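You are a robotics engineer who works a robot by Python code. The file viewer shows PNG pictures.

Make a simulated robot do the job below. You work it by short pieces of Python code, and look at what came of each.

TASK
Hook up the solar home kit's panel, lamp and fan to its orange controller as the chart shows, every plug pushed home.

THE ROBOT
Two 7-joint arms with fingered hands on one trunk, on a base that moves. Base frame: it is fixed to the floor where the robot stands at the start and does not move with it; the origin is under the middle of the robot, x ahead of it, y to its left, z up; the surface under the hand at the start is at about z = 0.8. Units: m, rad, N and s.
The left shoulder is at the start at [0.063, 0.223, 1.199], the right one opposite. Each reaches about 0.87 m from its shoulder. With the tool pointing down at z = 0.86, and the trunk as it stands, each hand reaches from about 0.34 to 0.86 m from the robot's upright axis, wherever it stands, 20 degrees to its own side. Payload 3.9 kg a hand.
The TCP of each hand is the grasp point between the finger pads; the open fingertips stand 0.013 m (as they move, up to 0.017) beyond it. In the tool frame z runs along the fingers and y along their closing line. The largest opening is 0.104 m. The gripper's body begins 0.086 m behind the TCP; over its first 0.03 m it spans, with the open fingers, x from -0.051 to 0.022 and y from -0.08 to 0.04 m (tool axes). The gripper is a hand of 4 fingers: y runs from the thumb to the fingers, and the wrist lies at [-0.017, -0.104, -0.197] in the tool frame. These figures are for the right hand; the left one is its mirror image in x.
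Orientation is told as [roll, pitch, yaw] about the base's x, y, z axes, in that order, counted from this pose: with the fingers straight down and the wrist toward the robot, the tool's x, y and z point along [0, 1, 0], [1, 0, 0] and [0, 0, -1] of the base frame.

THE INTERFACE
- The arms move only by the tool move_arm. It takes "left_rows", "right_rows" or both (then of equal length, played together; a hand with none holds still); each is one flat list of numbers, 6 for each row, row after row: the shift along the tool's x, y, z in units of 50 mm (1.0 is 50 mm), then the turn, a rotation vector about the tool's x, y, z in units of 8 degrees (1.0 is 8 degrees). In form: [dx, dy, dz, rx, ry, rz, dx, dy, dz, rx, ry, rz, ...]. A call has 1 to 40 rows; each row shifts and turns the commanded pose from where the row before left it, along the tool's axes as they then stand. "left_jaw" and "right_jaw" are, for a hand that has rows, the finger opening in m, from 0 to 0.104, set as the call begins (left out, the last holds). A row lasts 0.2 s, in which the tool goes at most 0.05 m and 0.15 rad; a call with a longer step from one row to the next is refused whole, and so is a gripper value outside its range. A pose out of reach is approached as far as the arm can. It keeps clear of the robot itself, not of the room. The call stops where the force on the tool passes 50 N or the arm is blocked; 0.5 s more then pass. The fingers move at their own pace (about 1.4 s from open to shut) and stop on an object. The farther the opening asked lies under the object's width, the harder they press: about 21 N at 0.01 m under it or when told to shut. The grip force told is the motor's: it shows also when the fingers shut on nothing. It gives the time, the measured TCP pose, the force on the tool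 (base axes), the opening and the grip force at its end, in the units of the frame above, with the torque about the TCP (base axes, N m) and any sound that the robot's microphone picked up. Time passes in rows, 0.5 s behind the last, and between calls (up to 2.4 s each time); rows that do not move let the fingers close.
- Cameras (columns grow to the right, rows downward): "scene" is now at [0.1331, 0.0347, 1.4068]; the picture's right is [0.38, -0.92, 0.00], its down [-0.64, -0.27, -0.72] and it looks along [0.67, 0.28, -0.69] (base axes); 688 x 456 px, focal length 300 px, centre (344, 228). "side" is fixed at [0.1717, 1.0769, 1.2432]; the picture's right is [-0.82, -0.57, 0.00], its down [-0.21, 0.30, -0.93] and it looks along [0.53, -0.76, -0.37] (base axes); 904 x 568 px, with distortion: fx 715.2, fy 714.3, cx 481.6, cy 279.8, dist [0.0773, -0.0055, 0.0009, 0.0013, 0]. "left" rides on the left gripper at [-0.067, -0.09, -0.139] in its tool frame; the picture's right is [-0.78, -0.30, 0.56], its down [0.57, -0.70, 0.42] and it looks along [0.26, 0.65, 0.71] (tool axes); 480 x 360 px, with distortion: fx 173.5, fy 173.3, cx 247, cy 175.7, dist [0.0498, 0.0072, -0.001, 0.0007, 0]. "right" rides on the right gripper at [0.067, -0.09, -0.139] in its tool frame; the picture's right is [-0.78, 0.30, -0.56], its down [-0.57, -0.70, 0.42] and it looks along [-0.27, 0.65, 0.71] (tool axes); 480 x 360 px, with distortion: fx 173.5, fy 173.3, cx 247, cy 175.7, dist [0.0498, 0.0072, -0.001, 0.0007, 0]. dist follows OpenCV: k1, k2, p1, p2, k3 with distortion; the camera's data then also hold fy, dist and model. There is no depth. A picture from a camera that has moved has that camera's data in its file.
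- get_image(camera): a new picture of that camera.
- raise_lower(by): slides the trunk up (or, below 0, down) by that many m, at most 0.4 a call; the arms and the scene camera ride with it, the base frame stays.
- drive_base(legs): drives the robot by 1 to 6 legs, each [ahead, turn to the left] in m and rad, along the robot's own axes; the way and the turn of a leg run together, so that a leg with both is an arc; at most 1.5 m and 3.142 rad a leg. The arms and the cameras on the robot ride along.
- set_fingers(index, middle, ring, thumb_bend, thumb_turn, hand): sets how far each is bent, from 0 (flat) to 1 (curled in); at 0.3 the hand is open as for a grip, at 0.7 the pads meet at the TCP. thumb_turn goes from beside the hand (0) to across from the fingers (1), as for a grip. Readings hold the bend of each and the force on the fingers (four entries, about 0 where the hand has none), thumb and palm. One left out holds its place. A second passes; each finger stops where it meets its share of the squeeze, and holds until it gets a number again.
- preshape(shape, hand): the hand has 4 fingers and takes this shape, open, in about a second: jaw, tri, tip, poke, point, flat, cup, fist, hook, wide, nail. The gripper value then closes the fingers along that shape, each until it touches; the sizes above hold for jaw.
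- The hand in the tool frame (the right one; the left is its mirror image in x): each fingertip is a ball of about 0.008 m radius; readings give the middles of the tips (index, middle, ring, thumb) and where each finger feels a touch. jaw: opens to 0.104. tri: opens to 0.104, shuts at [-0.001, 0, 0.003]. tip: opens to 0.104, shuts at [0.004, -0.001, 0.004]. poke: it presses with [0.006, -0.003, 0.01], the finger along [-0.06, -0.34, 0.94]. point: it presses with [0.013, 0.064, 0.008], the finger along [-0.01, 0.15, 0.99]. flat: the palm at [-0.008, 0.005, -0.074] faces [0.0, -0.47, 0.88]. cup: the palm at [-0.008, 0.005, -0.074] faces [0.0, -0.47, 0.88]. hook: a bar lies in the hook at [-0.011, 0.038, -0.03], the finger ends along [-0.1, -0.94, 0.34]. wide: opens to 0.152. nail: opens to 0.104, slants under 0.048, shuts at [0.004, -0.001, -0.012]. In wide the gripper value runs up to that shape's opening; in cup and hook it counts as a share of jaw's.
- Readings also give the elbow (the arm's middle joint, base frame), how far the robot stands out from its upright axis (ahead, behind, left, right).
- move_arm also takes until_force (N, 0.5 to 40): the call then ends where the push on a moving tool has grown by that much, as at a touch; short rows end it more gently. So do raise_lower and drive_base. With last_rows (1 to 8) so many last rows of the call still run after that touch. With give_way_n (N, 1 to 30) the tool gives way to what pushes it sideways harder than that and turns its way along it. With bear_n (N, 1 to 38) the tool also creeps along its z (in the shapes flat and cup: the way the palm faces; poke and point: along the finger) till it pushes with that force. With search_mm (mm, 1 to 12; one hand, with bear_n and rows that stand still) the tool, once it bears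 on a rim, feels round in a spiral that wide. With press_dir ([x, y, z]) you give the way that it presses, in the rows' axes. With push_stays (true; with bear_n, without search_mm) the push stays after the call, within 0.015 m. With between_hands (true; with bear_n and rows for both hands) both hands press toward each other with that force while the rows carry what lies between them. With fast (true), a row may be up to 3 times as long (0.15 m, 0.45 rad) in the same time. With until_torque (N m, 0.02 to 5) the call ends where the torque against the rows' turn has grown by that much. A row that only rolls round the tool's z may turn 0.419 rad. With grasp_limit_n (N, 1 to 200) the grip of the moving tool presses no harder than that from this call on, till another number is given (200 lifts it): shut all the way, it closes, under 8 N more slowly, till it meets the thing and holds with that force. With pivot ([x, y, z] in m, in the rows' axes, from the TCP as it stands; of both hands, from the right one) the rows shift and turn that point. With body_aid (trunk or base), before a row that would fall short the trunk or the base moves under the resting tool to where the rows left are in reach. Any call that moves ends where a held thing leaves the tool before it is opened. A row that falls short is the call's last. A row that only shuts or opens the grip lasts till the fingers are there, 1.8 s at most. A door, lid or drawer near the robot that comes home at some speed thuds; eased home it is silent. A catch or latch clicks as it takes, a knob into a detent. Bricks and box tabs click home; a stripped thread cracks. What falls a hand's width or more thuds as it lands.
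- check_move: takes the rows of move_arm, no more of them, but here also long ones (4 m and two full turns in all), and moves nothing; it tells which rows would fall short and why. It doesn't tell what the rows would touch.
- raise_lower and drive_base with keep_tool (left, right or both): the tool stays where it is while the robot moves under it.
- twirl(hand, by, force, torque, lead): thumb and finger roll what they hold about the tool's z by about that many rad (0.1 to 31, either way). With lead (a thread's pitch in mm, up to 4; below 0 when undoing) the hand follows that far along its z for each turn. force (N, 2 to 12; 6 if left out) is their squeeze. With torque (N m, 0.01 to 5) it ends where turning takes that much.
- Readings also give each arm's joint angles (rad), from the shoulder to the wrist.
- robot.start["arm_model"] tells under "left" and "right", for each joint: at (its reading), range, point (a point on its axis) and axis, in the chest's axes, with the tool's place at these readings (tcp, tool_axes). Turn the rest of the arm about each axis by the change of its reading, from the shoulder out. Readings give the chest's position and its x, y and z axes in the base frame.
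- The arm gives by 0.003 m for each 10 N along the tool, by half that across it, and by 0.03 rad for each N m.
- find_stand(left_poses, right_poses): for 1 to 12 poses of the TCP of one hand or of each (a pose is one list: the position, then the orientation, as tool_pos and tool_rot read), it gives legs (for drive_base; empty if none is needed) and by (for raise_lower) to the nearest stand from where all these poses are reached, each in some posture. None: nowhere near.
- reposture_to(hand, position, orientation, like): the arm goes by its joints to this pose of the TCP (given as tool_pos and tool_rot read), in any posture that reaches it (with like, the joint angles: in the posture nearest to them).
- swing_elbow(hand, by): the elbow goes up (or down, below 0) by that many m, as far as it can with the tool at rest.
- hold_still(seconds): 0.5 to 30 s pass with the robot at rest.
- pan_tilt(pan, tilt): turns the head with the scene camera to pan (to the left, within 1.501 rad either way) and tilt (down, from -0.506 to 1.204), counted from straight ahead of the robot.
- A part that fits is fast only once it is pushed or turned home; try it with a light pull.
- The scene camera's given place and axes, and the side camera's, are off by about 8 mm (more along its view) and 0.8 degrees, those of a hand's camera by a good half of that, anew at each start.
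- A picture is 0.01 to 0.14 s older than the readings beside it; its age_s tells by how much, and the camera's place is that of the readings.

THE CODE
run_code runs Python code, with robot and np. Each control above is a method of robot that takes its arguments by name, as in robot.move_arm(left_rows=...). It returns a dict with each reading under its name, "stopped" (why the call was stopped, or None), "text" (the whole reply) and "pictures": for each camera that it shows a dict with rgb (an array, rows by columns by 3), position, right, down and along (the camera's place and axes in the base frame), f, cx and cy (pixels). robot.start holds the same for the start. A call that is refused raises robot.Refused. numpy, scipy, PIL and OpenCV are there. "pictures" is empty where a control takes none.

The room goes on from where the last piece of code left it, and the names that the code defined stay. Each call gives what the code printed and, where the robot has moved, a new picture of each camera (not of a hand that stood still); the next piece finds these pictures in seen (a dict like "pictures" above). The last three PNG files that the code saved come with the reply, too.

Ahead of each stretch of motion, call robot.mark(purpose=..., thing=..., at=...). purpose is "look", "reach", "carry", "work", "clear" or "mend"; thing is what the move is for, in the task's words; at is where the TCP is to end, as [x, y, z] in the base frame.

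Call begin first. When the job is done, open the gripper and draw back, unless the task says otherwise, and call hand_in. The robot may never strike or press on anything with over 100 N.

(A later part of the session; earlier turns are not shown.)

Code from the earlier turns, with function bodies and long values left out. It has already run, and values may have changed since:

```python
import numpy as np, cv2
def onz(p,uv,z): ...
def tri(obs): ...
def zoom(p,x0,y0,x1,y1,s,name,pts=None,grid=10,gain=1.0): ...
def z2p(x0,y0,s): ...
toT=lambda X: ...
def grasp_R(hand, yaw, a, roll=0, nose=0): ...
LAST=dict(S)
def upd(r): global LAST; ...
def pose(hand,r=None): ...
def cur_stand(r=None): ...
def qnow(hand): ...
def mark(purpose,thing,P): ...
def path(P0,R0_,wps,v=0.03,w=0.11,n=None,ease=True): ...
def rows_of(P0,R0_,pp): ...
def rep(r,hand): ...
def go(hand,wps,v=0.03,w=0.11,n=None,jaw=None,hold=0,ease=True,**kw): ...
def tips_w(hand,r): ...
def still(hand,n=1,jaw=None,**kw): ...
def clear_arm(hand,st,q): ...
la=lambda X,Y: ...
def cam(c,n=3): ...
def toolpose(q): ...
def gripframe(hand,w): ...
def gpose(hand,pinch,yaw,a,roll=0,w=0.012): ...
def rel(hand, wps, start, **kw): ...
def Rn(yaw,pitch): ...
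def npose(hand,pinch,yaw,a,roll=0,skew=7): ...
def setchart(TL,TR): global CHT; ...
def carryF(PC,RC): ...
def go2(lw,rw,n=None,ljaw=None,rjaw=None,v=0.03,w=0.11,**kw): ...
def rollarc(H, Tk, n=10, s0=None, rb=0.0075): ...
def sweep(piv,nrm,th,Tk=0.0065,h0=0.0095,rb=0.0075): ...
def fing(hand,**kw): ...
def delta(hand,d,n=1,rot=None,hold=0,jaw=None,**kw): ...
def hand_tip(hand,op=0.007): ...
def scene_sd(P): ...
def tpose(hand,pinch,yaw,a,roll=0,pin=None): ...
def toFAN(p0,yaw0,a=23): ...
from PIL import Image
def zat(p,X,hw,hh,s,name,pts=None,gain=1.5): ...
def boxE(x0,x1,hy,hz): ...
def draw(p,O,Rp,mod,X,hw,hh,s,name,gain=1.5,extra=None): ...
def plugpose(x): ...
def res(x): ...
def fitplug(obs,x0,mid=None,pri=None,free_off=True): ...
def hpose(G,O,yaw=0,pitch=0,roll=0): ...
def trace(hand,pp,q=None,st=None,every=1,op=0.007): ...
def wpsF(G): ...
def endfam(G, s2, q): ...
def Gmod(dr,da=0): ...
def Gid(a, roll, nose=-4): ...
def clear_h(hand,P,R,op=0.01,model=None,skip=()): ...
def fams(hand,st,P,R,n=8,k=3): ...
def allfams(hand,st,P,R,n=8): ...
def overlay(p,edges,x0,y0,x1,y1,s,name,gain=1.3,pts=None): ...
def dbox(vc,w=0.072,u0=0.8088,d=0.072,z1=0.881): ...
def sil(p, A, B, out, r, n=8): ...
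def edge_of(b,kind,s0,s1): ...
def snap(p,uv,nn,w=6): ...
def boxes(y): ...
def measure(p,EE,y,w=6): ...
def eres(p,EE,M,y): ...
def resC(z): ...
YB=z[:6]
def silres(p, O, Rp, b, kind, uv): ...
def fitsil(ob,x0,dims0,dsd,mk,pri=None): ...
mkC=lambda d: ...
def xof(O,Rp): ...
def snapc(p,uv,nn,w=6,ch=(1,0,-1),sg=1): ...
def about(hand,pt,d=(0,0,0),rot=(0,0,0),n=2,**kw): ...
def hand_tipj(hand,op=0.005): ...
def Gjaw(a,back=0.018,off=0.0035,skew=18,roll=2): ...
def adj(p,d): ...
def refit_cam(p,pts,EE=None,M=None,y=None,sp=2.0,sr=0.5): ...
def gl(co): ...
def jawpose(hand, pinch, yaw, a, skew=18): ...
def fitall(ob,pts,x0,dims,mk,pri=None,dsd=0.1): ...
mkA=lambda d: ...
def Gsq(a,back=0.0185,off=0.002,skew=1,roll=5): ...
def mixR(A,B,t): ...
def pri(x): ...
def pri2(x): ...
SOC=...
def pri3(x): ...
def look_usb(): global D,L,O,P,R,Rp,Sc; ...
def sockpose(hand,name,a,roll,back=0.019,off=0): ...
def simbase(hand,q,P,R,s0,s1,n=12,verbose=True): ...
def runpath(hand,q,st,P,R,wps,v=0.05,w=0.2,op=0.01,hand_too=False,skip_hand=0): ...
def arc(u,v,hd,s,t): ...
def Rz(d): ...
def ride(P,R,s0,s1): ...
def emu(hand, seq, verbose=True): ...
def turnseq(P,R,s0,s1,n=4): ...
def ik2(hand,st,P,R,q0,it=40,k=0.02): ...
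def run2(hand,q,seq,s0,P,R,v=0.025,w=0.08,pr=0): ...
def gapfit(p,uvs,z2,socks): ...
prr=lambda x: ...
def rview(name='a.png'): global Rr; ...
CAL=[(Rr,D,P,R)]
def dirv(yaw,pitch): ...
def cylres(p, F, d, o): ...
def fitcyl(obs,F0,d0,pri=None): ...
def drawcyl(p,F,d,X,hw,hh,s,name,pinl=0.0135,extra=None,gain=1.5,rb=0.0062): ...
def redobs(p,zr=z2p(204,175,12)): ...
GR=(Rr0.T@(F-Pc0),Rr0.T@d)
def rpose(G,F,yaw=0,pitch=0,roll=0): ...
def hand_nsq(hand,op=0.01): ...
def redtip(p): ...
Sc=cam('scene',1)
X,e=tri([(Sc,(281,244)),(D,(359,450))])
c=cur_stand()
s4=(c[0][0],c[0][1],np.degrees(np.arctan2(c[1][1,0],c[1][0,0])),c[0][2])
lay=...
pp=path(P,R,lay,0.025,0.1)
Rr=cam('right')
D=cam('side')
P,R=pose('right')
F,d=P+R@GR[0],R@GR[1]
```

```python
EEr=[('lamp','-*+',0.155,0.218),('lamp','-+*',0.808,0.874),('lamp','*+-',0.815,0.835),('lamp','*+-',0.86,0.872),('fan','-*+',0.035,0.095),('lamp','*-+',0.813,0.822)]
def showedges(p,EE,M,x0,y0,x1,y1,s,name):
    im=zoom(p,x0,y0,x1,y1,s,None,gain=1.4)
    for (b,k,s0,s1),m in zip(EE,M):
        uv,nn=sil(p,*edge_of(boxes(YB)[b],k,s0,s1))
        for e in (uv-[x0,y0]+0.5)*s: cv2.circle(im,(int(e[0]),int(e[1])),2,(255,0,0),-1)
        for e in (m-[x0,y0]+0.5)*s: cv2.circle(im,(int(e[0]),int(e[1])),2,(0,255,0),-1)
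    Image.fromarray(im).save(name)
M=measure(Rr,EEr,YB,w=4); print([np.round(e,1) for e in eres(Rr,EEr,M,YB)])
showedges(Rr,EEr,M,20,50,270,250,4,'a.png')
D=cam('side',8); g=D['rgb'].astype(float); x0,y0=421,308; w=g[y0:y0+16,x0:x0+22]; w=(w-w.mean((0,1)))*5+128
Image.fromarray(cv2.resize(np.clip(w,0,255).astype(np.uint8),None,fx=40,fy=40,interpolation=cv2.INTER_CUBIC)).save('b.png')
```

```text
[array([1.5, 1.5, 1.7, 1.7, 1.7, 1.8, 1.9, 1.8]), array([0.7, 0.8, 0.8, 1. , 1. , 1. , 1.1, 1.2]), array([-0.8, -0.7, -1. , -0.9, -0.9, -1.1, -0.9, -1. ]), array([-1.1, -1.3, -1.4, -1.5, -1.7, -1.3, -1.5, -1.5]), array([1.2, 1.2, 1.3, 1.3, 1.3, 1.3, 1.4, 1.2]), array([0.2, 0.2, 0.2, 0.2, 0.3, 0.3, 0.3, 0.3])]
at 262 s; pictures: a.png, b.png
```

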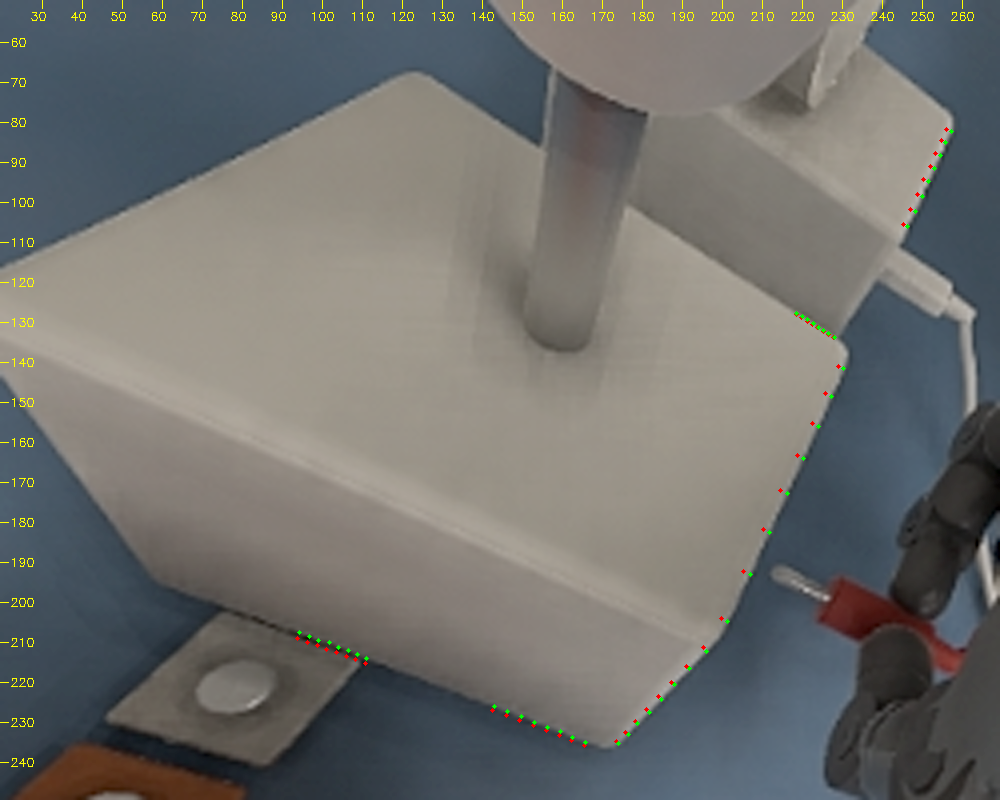

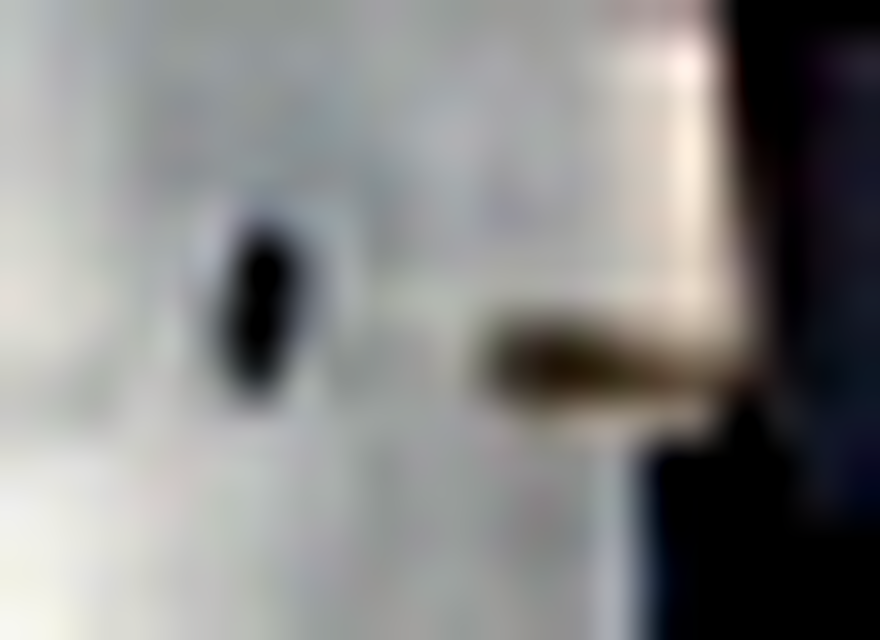

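```python
Rq=refit_cam(Rr,[],EEr,M,YB)
zr=z2p(180,165,11); zd=z2p(421,308,40)
Dq=refit_cam(D,[(SOC['LAMP'],zd(260,312),0.15)],sp=0.5,sr=0.03)
obs=[(Rq,('sil',zr(*u),0.0060),1) for u in[(565,321),(680,374),(505,455),(600,497)]]+[(Rq,('pt',zr(360,299),0.0135),1),(Rq,('pt',zr(522,380),0),0.7)]
obs+=[(Dq,('pt',zd(475,362),0.0135),0.7),(Dq,('sil',zd(530,312),0.002),0.7),(Dq,('sil',zd(680,445),0.002),0.7)]
F0,d0=P+R@GR[0],R@GR[1]
F1,d1=fitcyl(obs,F0,d0,lambda F,d:np.r_[np.cross(d,d0)*57.3/2*0.3,(F-F0)*1000/3*0.3])
print('tip-socket',(F1+0.0135*d1-SOC['LAMP'])*1000)
drawcyl(Rq,F1,d1,F1,35,25,14,'a.png',extra=[SOC['LAMP']]); _=drawcyl(Dq,F1,d1,F1+0.012*d1,14,10,32,'c.png',extra=[SOC['LAMP']])
```

```text
cam adj [1.19 0.87 0.46 0.01 0.11 0.17] rms 0.2
cam adj [-0.07 -0.05  0.04 -0.    0.   -0.  ] rms 0.1
fit [787.  187.7 846.2   0.5  -1.7] sd [0.2 0.4 0.5 1.1 1.7] 
res [-0.2  0.2  0.1 -0.1  0.4  0.4 -0.7 -0.4  0.1 -0.  -0.1  0.   0.  -0.2 -0.   0.1 -0.1  0.1]
tip-socket [-8.2758  1.2999  0.0165]
a.png z2p (191, 173, 14)
c.png z2p (419, 306, 32)
at 262 s; pictures: a.png, c.png
```

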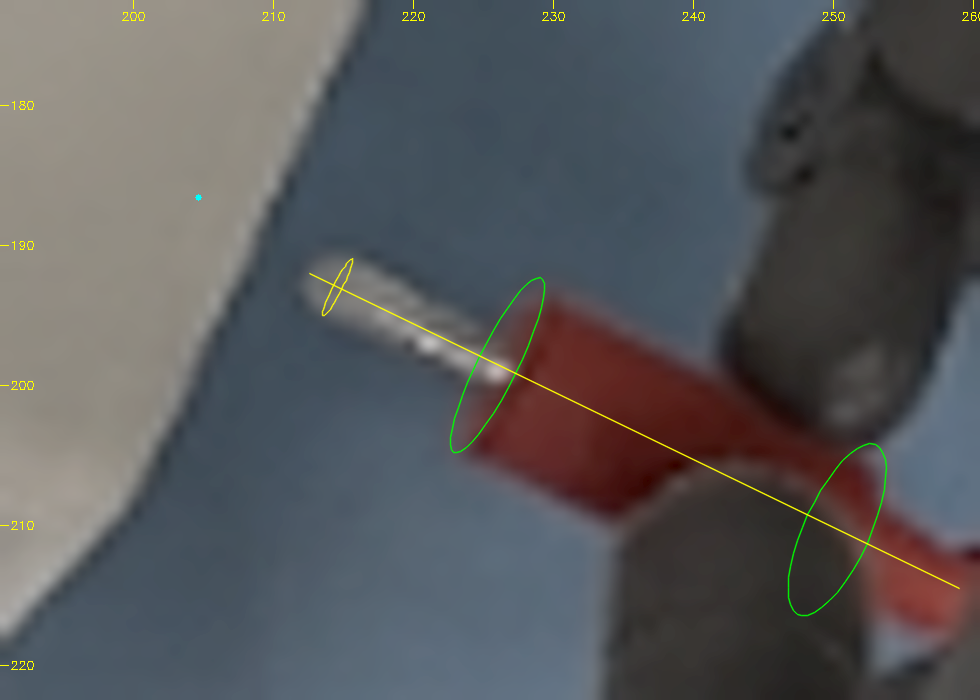

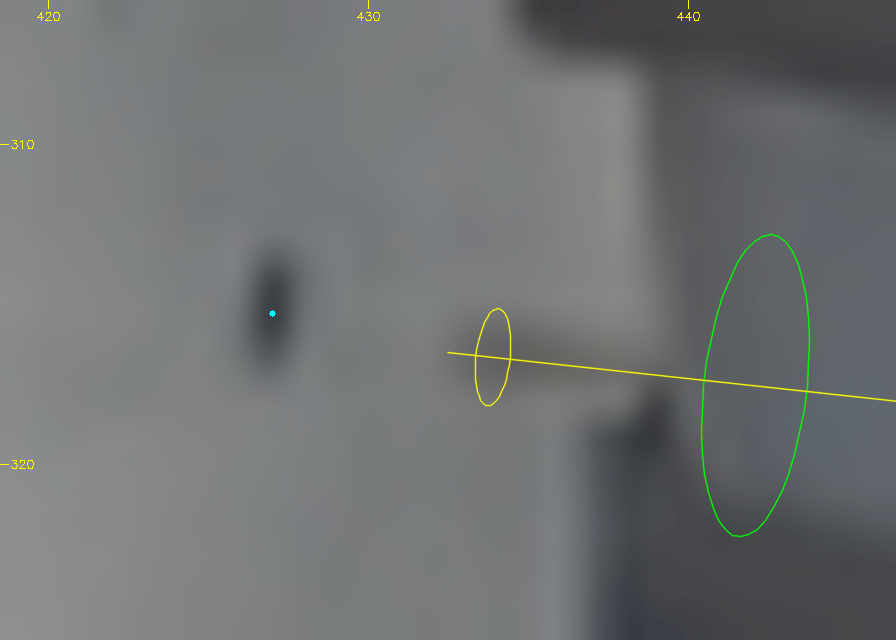

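```python
P,R=pose('right'); GR=(R.T@(F1-P),R.T@d1)
mark('work','red lead\'s plug, lamp socket',P+[0.022,-0.0013,0])
pp=[(P+[0.003,-0.0013,0.0001],R),(P+[0.006,-0.0013,0.0001],R)]+[(P+[0.006+0.002*i,-0.0013,0.0001],R) for i in range(1,9)]
r=upd(robot.move_arm(right_rows=rows_of(P,R,pp),until_force=4)); rep(r,'right')
def look_r(name,pinl=0.0135):
    global Rr,D,P,R,F,d
    Rr=cam('right'); D=cam('side',4); P,R=pose('right'); F,d=P+R@GR[0],R@GR[1]; print('front-socket',(F-SOC[name])*1000,LAST['right_fingertips'][0],LAST['right_fingertips'][3])
    zoom(Rr,195,170,275,235,12,'a.png',gain=1.7); zat(D,SOC[name]-[0.015,0,0],26,18,18,'b.png',gain=1.7)
look_r('LAMP')
```

```text
t 263.7 stopped stopped in row 8 (right hand): the force on the tool changed by as much as was asked; the commanded pose now lies on the row's line, as far along as the tool got right P [0.7728 0.1842 0.8378] F [2.3 0.9 0.2] M [0.01 0.01 0.03] open 0.0064 grip 13.8 q [0.283, 1.241, -1.602, 1.1, -1.517, 0.883, -0.113] elbow [0.724 0.208 1.364] ff [14.1, 0.0, 0.0, 0.0, 13.8, 0.0]
   ['right_touch: [[0.0087, 0.0022, -0.0072], -, -, [0.0072, -0.009, -0.0077]]', "right joints allow a turn about the tool's z of: [4.189, -1.396]"]
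front-socket [-8.8326 -0.3053  0.4886] [0.0079, 0.0073, -0.0118] [0.008, -0.0154, -0.0135]
b.png z2p (411, 298, 18)
at 264 s; pictures: scene, right, side, a.png, b.png
```

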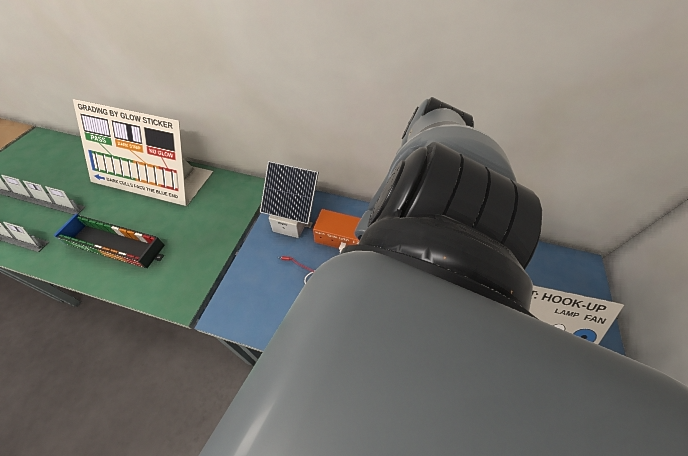

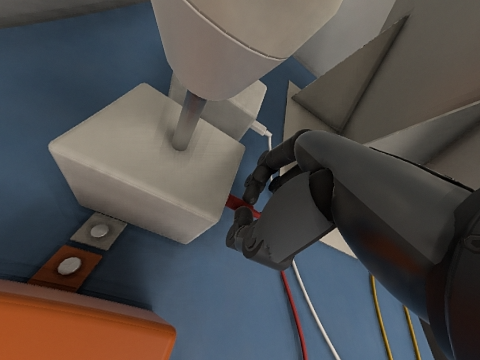

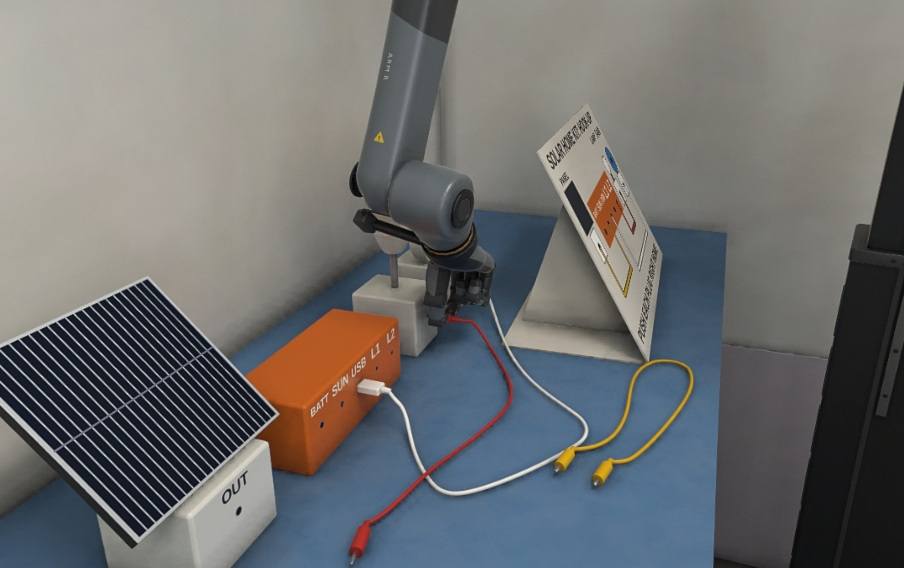

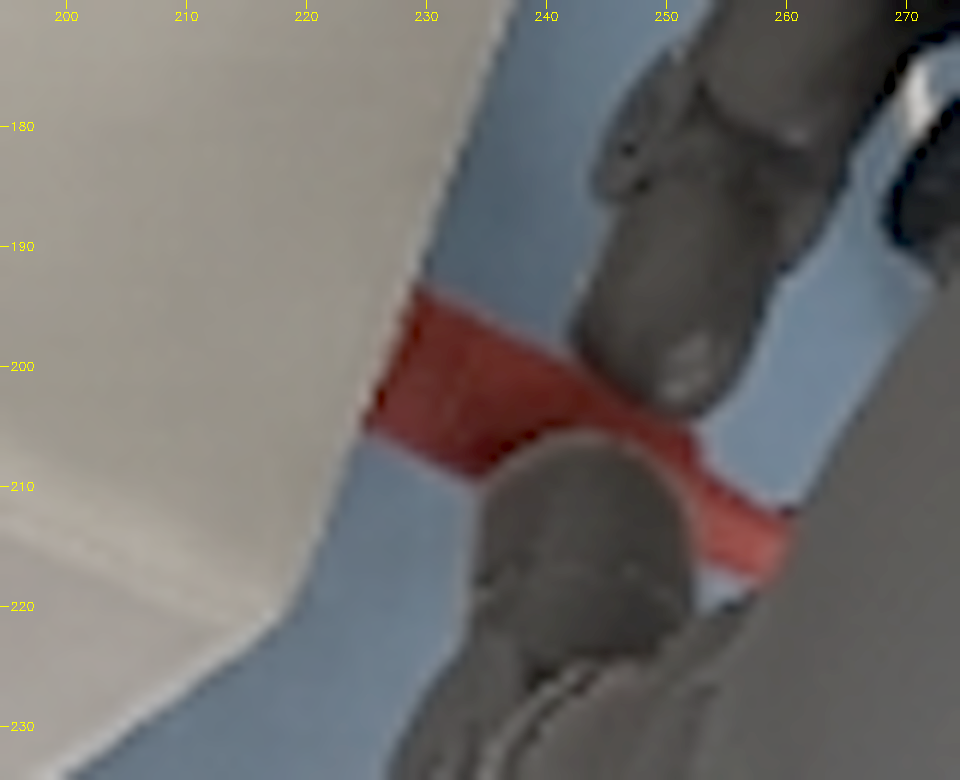

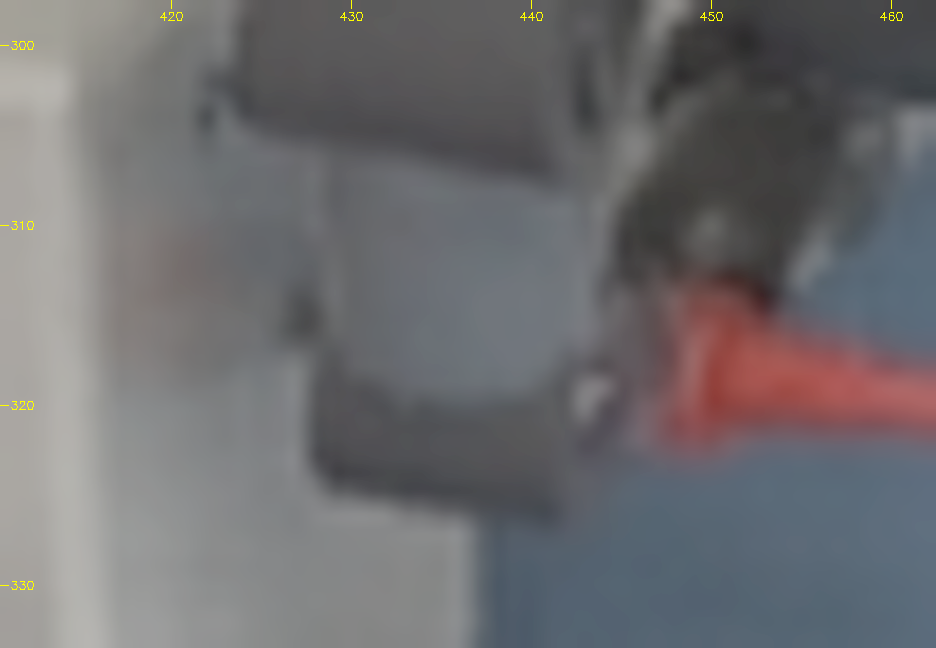

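```python
P,R=pose('right')
r=still('right',7,bear_n=12,press_dir=[float(x) for x in R.T@[1,0,0]])
look_r('LAMP')
```

```text
t 265.3 stopped None right P [0.78   0.183  0.8374] F [-8.9 -0.3  0.8] M [-0.   -0.08  0.02] open 0.0063 grip 14.1 q [0.276, 1.234, -1.593, 1.065, -1.494, 0.888, -0.157] elbow [0.722 0.208 1.363] ff [12.9, 0.0, 0.0, 0.1, 13.5, 0.0]
   ['left_mean force: [0.1, -0.11, 0.22]', 'right_mean force: [-6.71, -2.37, 0.12]', 'right_touch: [[0.0081, 0.002, -0.0068], -, -, [0.006, -0.0083, -0.0066]]', "right joints allow a turn about the tool's z of: [4.189, -1.396]"]
front-socket [-1.5617 -1.4425 -0.0052] [0.0079, 0.0073, -0.0118] [0.0074, -0.0153, -0.0122]
b.png z2p (411, 298, 18)
at 265 s; pictures: scene, right, side, a.png, b.png
```

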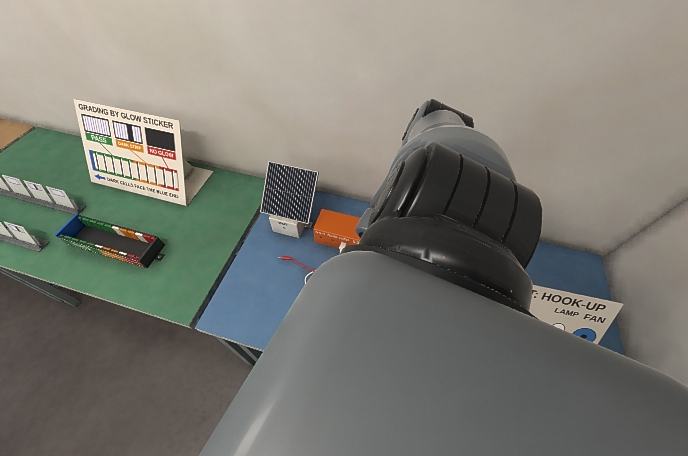

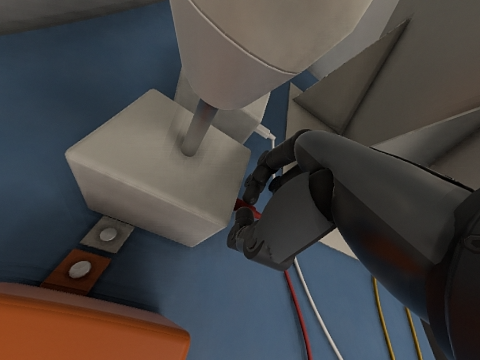

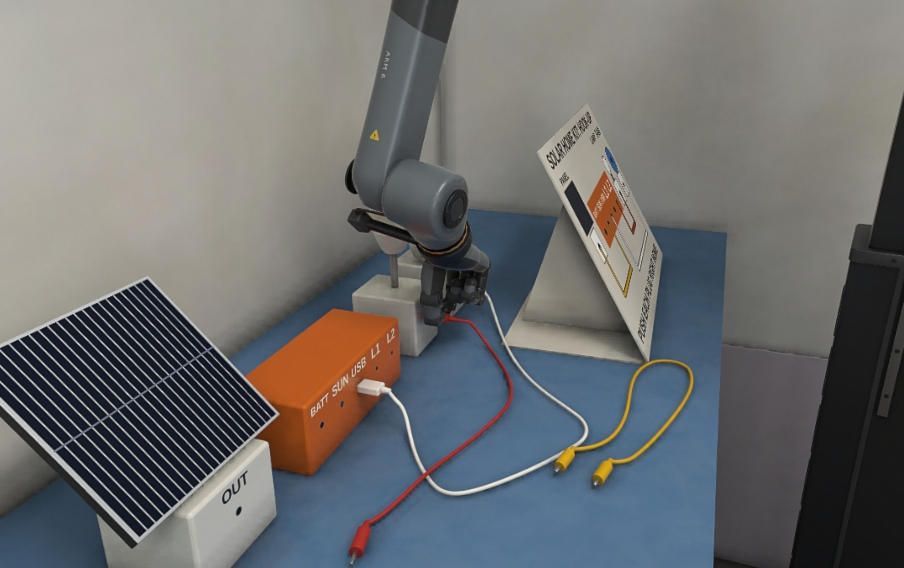

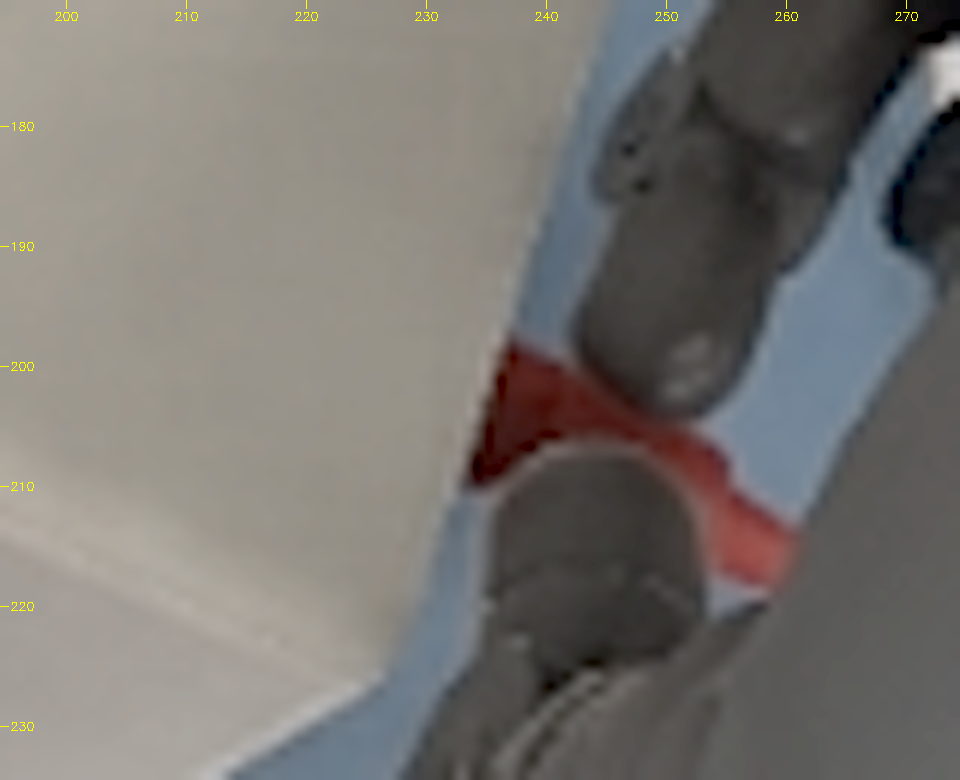

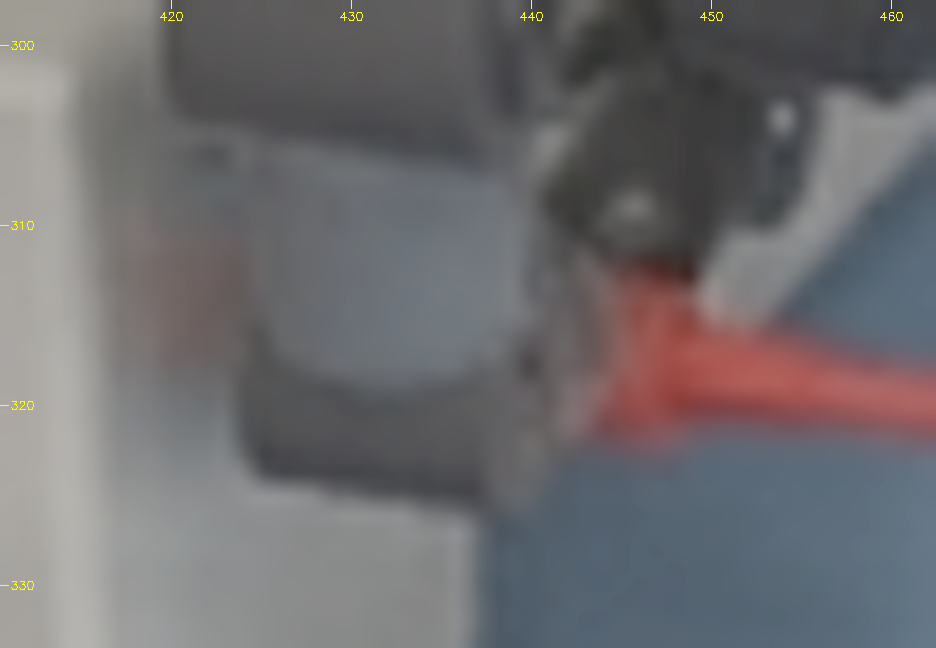

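```python
P,R=pose('right')
r=still('right',6,bear_n=13,press_dir=[float(x) for x in R.T@[1,0,0]])
look_r('LAMP')
```

```text
t 266.8 stopped None right P [0.7844 0.1843 0.8392] F [-10.8  -1.    1.7] M [ 0.02 -0.14  0.03] open 0.0064 grip 15.6 q [0.274, 1.232, -1.59, 1.049, -1.485, 0.892, -0.173] elbow [0.724 0.208 1.364] ff [15.2, 0.0, 0.1, 0.1, 14.8, 0.0]
   ['left_mean force: [-0.1, 0.05, 0.02]', 'right_mean force: [-9.63, -3.86, 0.95]', 'right_touch: [[0.0076, 0.0016, -0.0074], -, -, [0.0055, -0.0095, -0.006]]', "right joints allow a turn about the tool's z of: [4.189, -1.396]"]
front-socket [ 2.7975 -0.1437  1.7948] [0.0079, 0.0073, -0.0118] [0.0071, -0.0162, -0.0125]
b.png z2p (411, 298, 18)
at 267 s; pictures: scene, right, side, a.png, b.png
```

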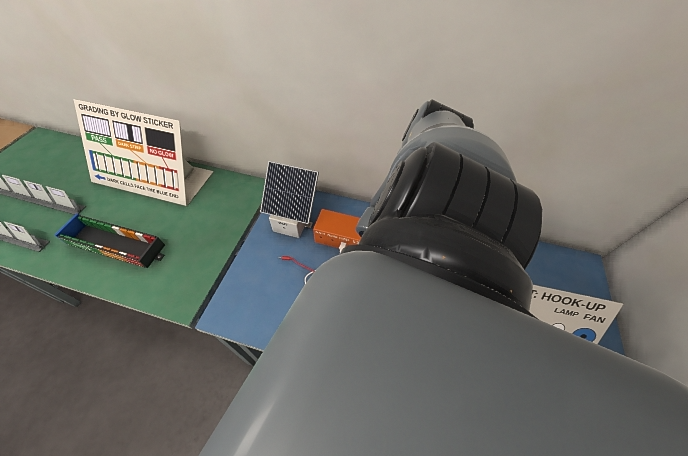

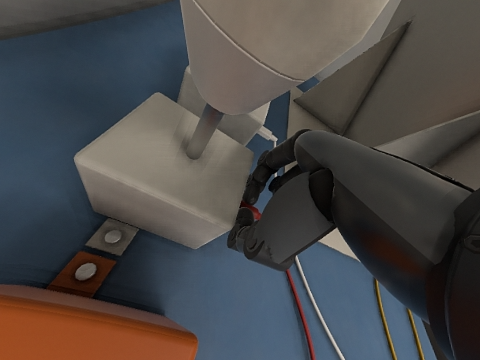

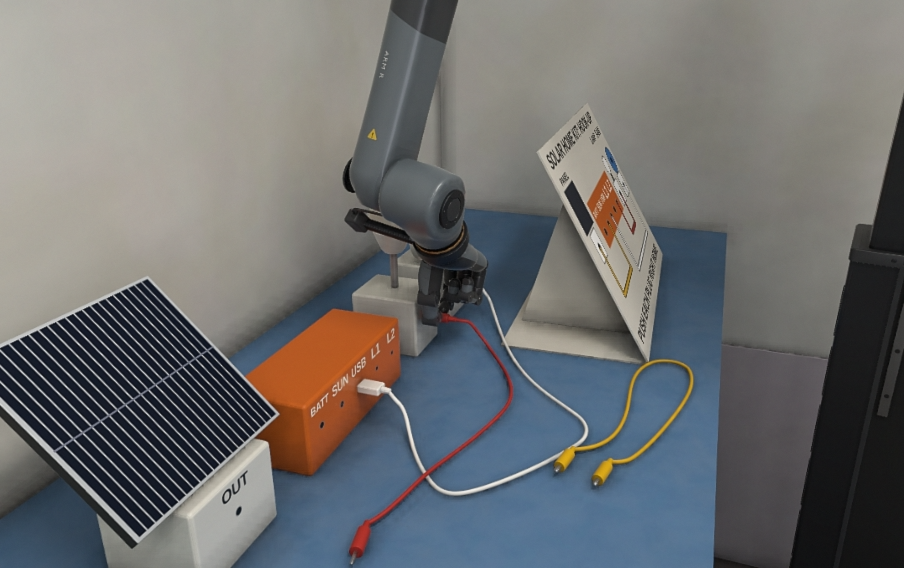

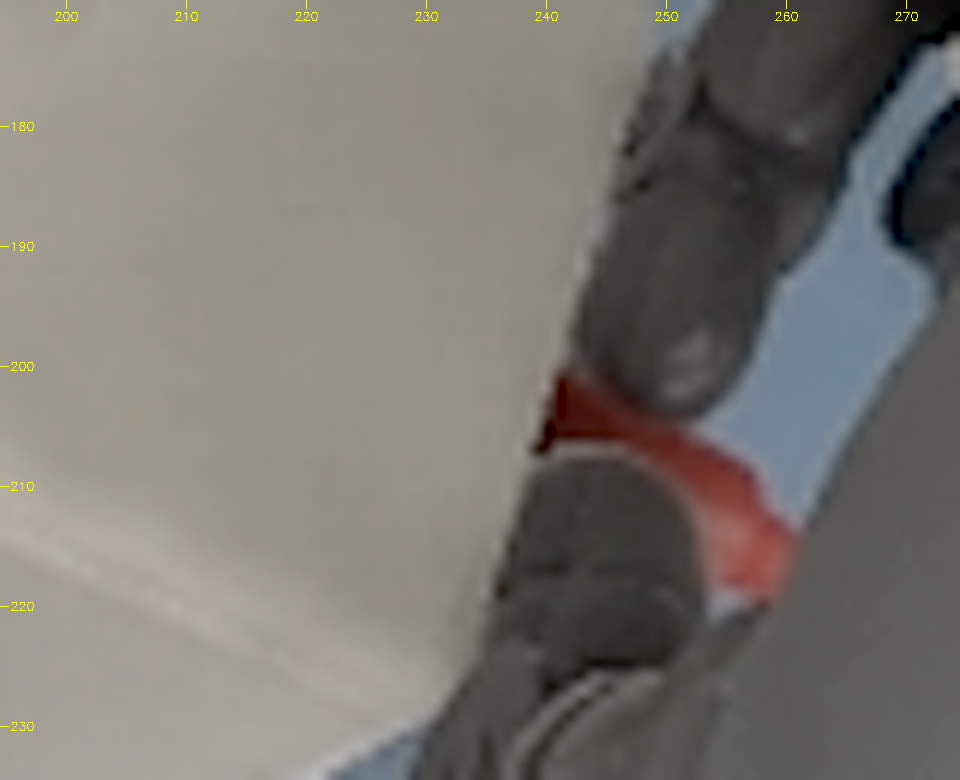

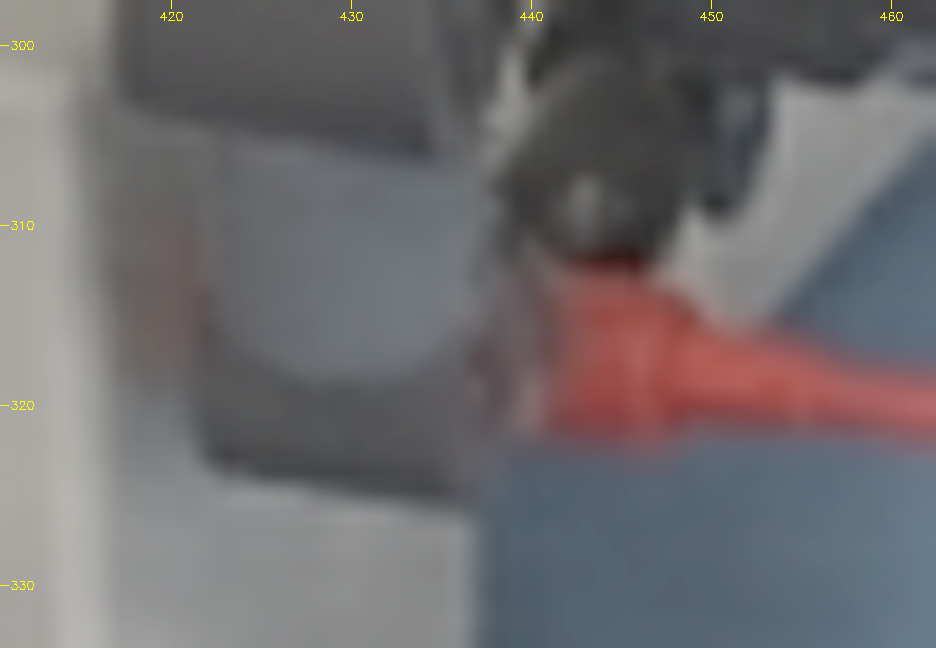

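```python
P,R=pose('right')
Pb=np.array([0.7632,0.1852,0.8352])
mark('work','red lead\'s plug, lamp socket',Pb)
d_=Pb-np.array([0.7858,0.1848,0.8380])
pp=[(P+[-0.001,0,0],R),(P+[-0.002,0,0],R),(P+[-0.002,0,0],R),(P+[-0.002,0,0],R)]+[(P+d_*t,R) for t in(0.25,0.55,0.85,1.0)]
r=upd(robot.move_arm(right_rows=rows_of(P,R,pp),right_jaw=0.019)); rep(r,'right')
look_r('LAMP')
```

```text
t 268.8 stopped None right P [0.769  0.1843 0.8365] F [-0.   0.2  0. ] M [ 0.03 -0.01  0.  ] open 0.0194 grip 0.0 q [0.284, 1.232, -1.602, 1.103, -1.525, 0.883, -0.099] elbow [0.723 0.208 1.366] ff [0.1, 0.0, 0.0, 0.1, 0.0, 0.1]
   ["right joints allow a turn about the tool's z of: [4.189, -1.396]"]
front-socket [-12.5617  -0.1988  -0.8383] [0.0097, 0.0172, -0.0103] [0.001, -0.0189, -0.0128]
b.png z2p (411, 298, 18)
at 269 s; pictures: scene, right, side, a.png, b.png
```

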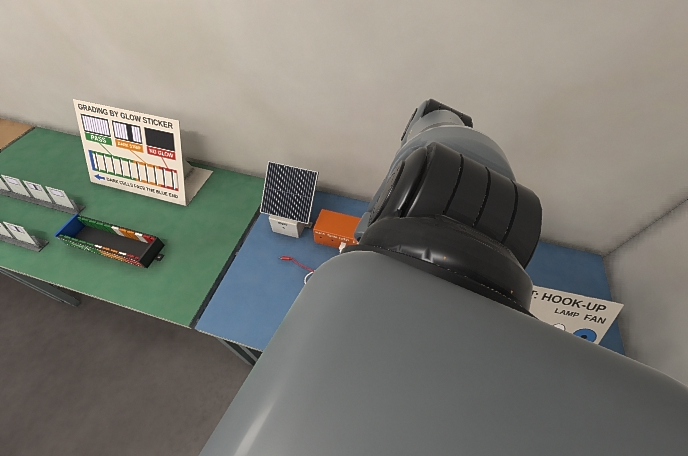

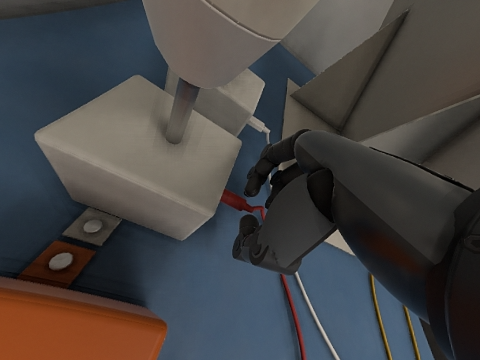

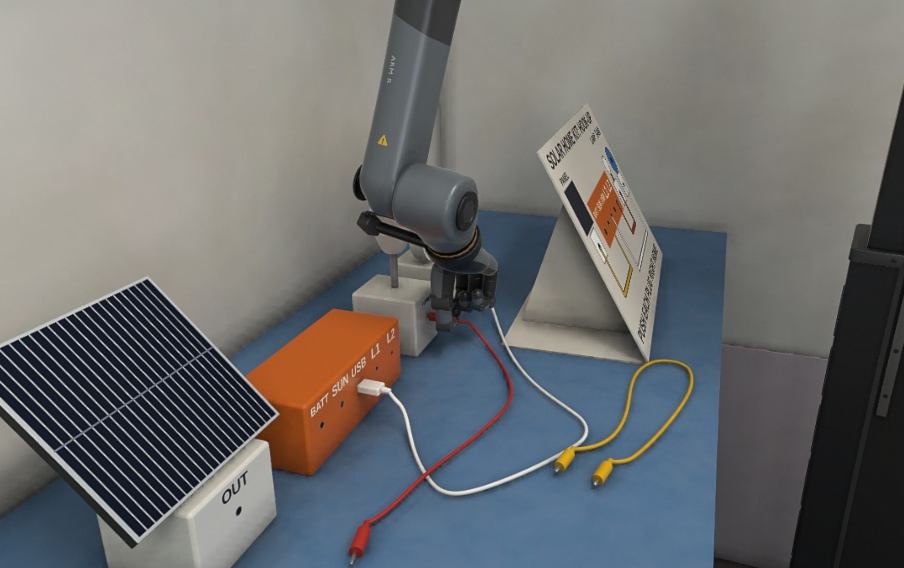

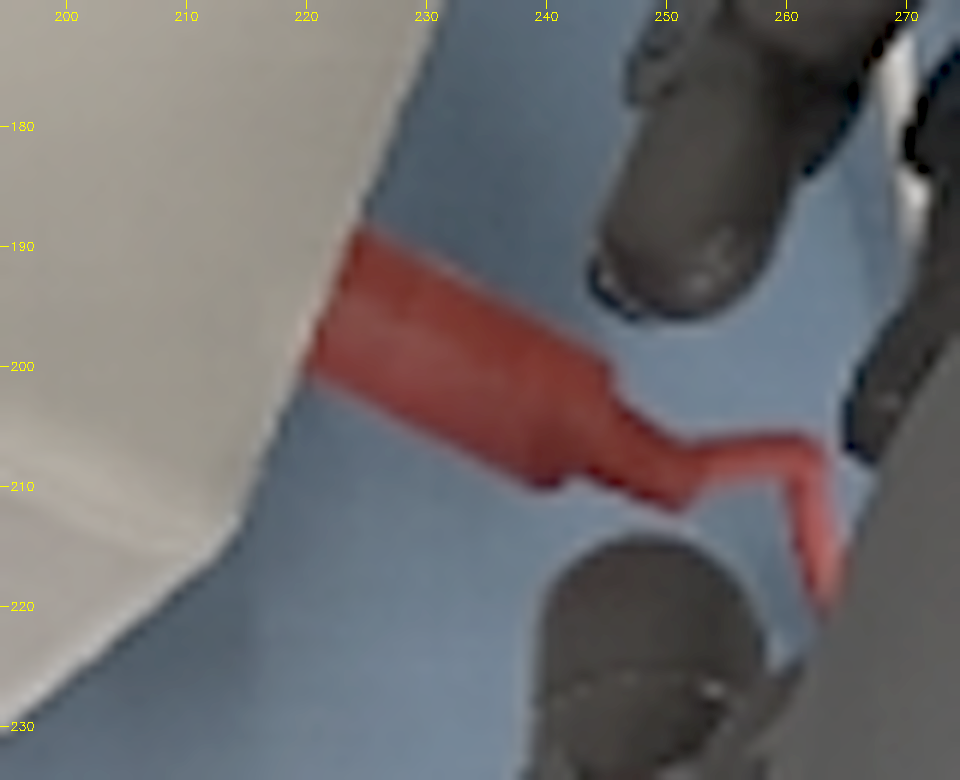

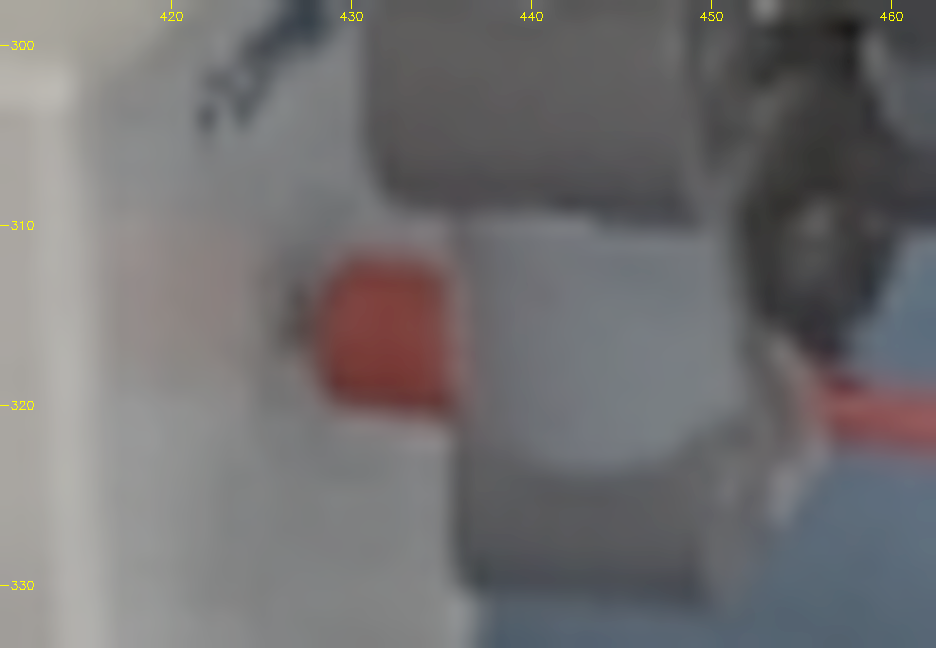

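```python
EE2=[('lamp','-*+',0.155,0.218),('lamp','-+*',0.808,0.874),('lamp','*+-',0.815,0.835),('lamp','*+-',0.86,0.872),('fan','-*+',0.035,0.095)]
M=measure(Rr,EE2,YB,w=4); Rq=refit_cam(Rr,[],EE2,M,YB); zr=z2p(195,170,12)
for nm,u in dict(rearA=(608,362),rearB=(545,492),rearmid=(580,428),relief_end=(692,478),l1=(800,452),axis=(335,300)).items(): print(nm,toT(onz(Rq,zr(*u),0.8455)))
Pc=toT(Rq['position'])-toT(Rr['position']); print('shift',Pc*1000,[np.round(toT(t),4) for t in tips_w('right',LAST)])
gap=0.0038; drawcyl(Rq,SOC['LAMP']-[gap,0,0],np.array([1.,0,0]),SOC['LAMP']-[0.025,0,0],35,25,14,'a.png',extra=[toT(t) for t in tips_w('right',LAST)]); _=drawcyl(D,SOC['LAMP']-[gap,0,0],np.array([1.,0,0]),SOC['LAMP']-[0.01,0,0],16,11,28,'b.png')
```

```text
cam adj [ 1.02  0.55 -0.44  0.04  0.01  0.22] rms 0.19
rearA [0.7785 0.18   0.8455]
rearB [0.7806 0.1928 0.8455]
rearmid [0.7792 0.1865 0.8455]
relief_end [0.7689 0.1859 0.8455]
l1 [0.76   0.179  0.8455]
axis [0.801  0.1864 0.8455]
shift [ 1.0159  0.5495 -0.4406] [array([0.7765, 0.1663, 0.8474]), array([0.7553, 0.1895, 0.8811]), array([0.7354, 0.1943, 0.8886]), array([0.7708, 0.2031, 0.8494])]
a.png z2p (203, 177, 14)
b.png z2p (418, 305, 28)
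at 269 s; pictures: a.png, b.png
```

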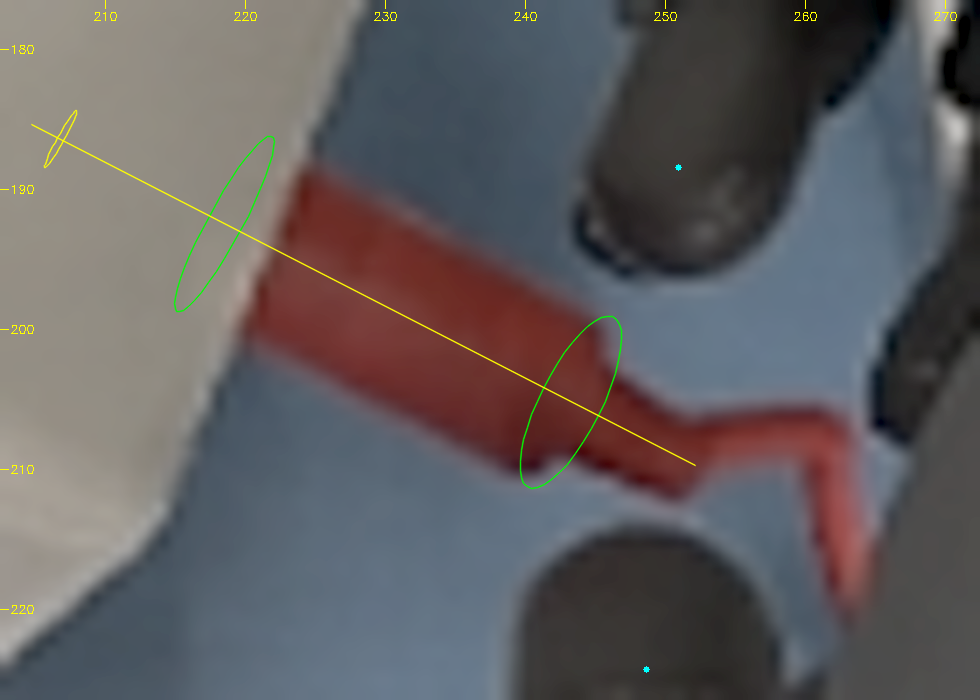

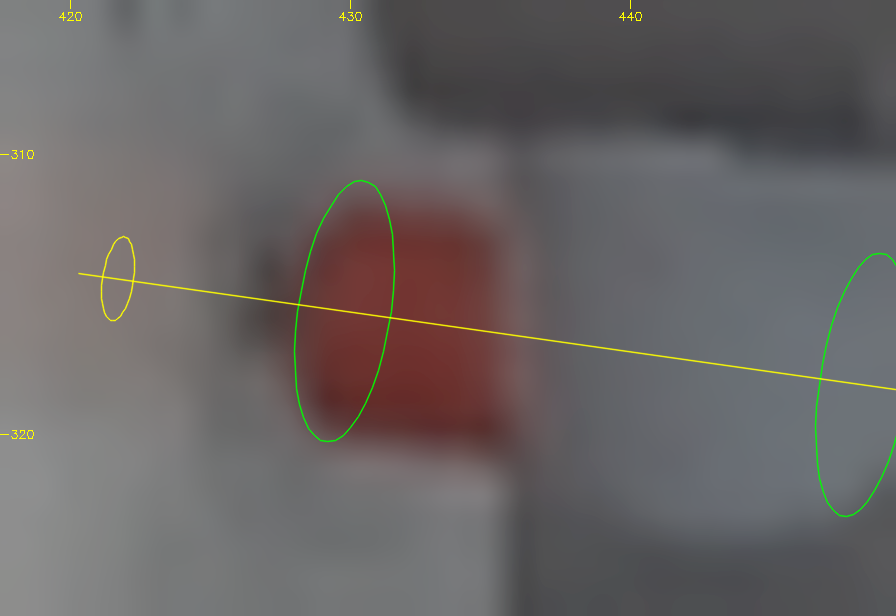

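```python
r=delta('right',[-0.0053,0.0008,-0.001],n=2)
r=still('right',2,jaw=0.0,grasp_limit_n=18); print(r['right_fingertips'])
look_r('LAMP')
```

```text
t 269.5 stopped None right P [0.7629 0.186  0.8343] F [ 0.5 -0.5 -0.6] M [-0.02 -0.02  0.  ] open 0.0194 grip 0.1 q [0.288, 1.23, -1.606, 1.114, -1.536, 0.883, -0.082] elbow [0.719 0.209 1.364] ff [0.0, 0.0, 0.0, 0.1, 0.0, 0.1]
   ["right joints allow a turn about the tool's z of: [4.189, -1.571]"]
t 271.4 stopped None right P [0.7636 0.1837 0.8356] F [-1.1 -2.   0.8] M [ 0.02 -0.03  0.01] open 0.0001 grip 14.7 q [0.286, 1.232, -1.606, 1.117, -1.536, 0.883, -0.08] elbow [0.719 0.209 1.364] ff [2.3, 0.0, 0.1, 0.2, 3.5, 0.0]
   ['left_mean force: [-0.17, -0.04, 0.0]', 'right_mean force: [-0.31, -1.3, 0.26]', 'right_touch: [[0.0081, -0.0017, -0.0088], -, -, [0.0054, -0.0069, -0.0116]]', "right joints allow a turn about the tool's z of: [4.189, -1.571]"]
[[0.0064, 0.0043, -0.0102], [-0.0113, -0.0031, -0.0526], [-0.0296, -0.0069, -0.0615], [-0.002, -0.0086, -0.014]]
front-socket [-18.049   -0.7231  -1.747 ] [0.0064, 0.0043, -0.0102] [-0.002, -0.0086, -0.014]
b.png z2p (411, 298, 18)
at 271 s; pictures: scene, right, side, a.png, b.png
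```

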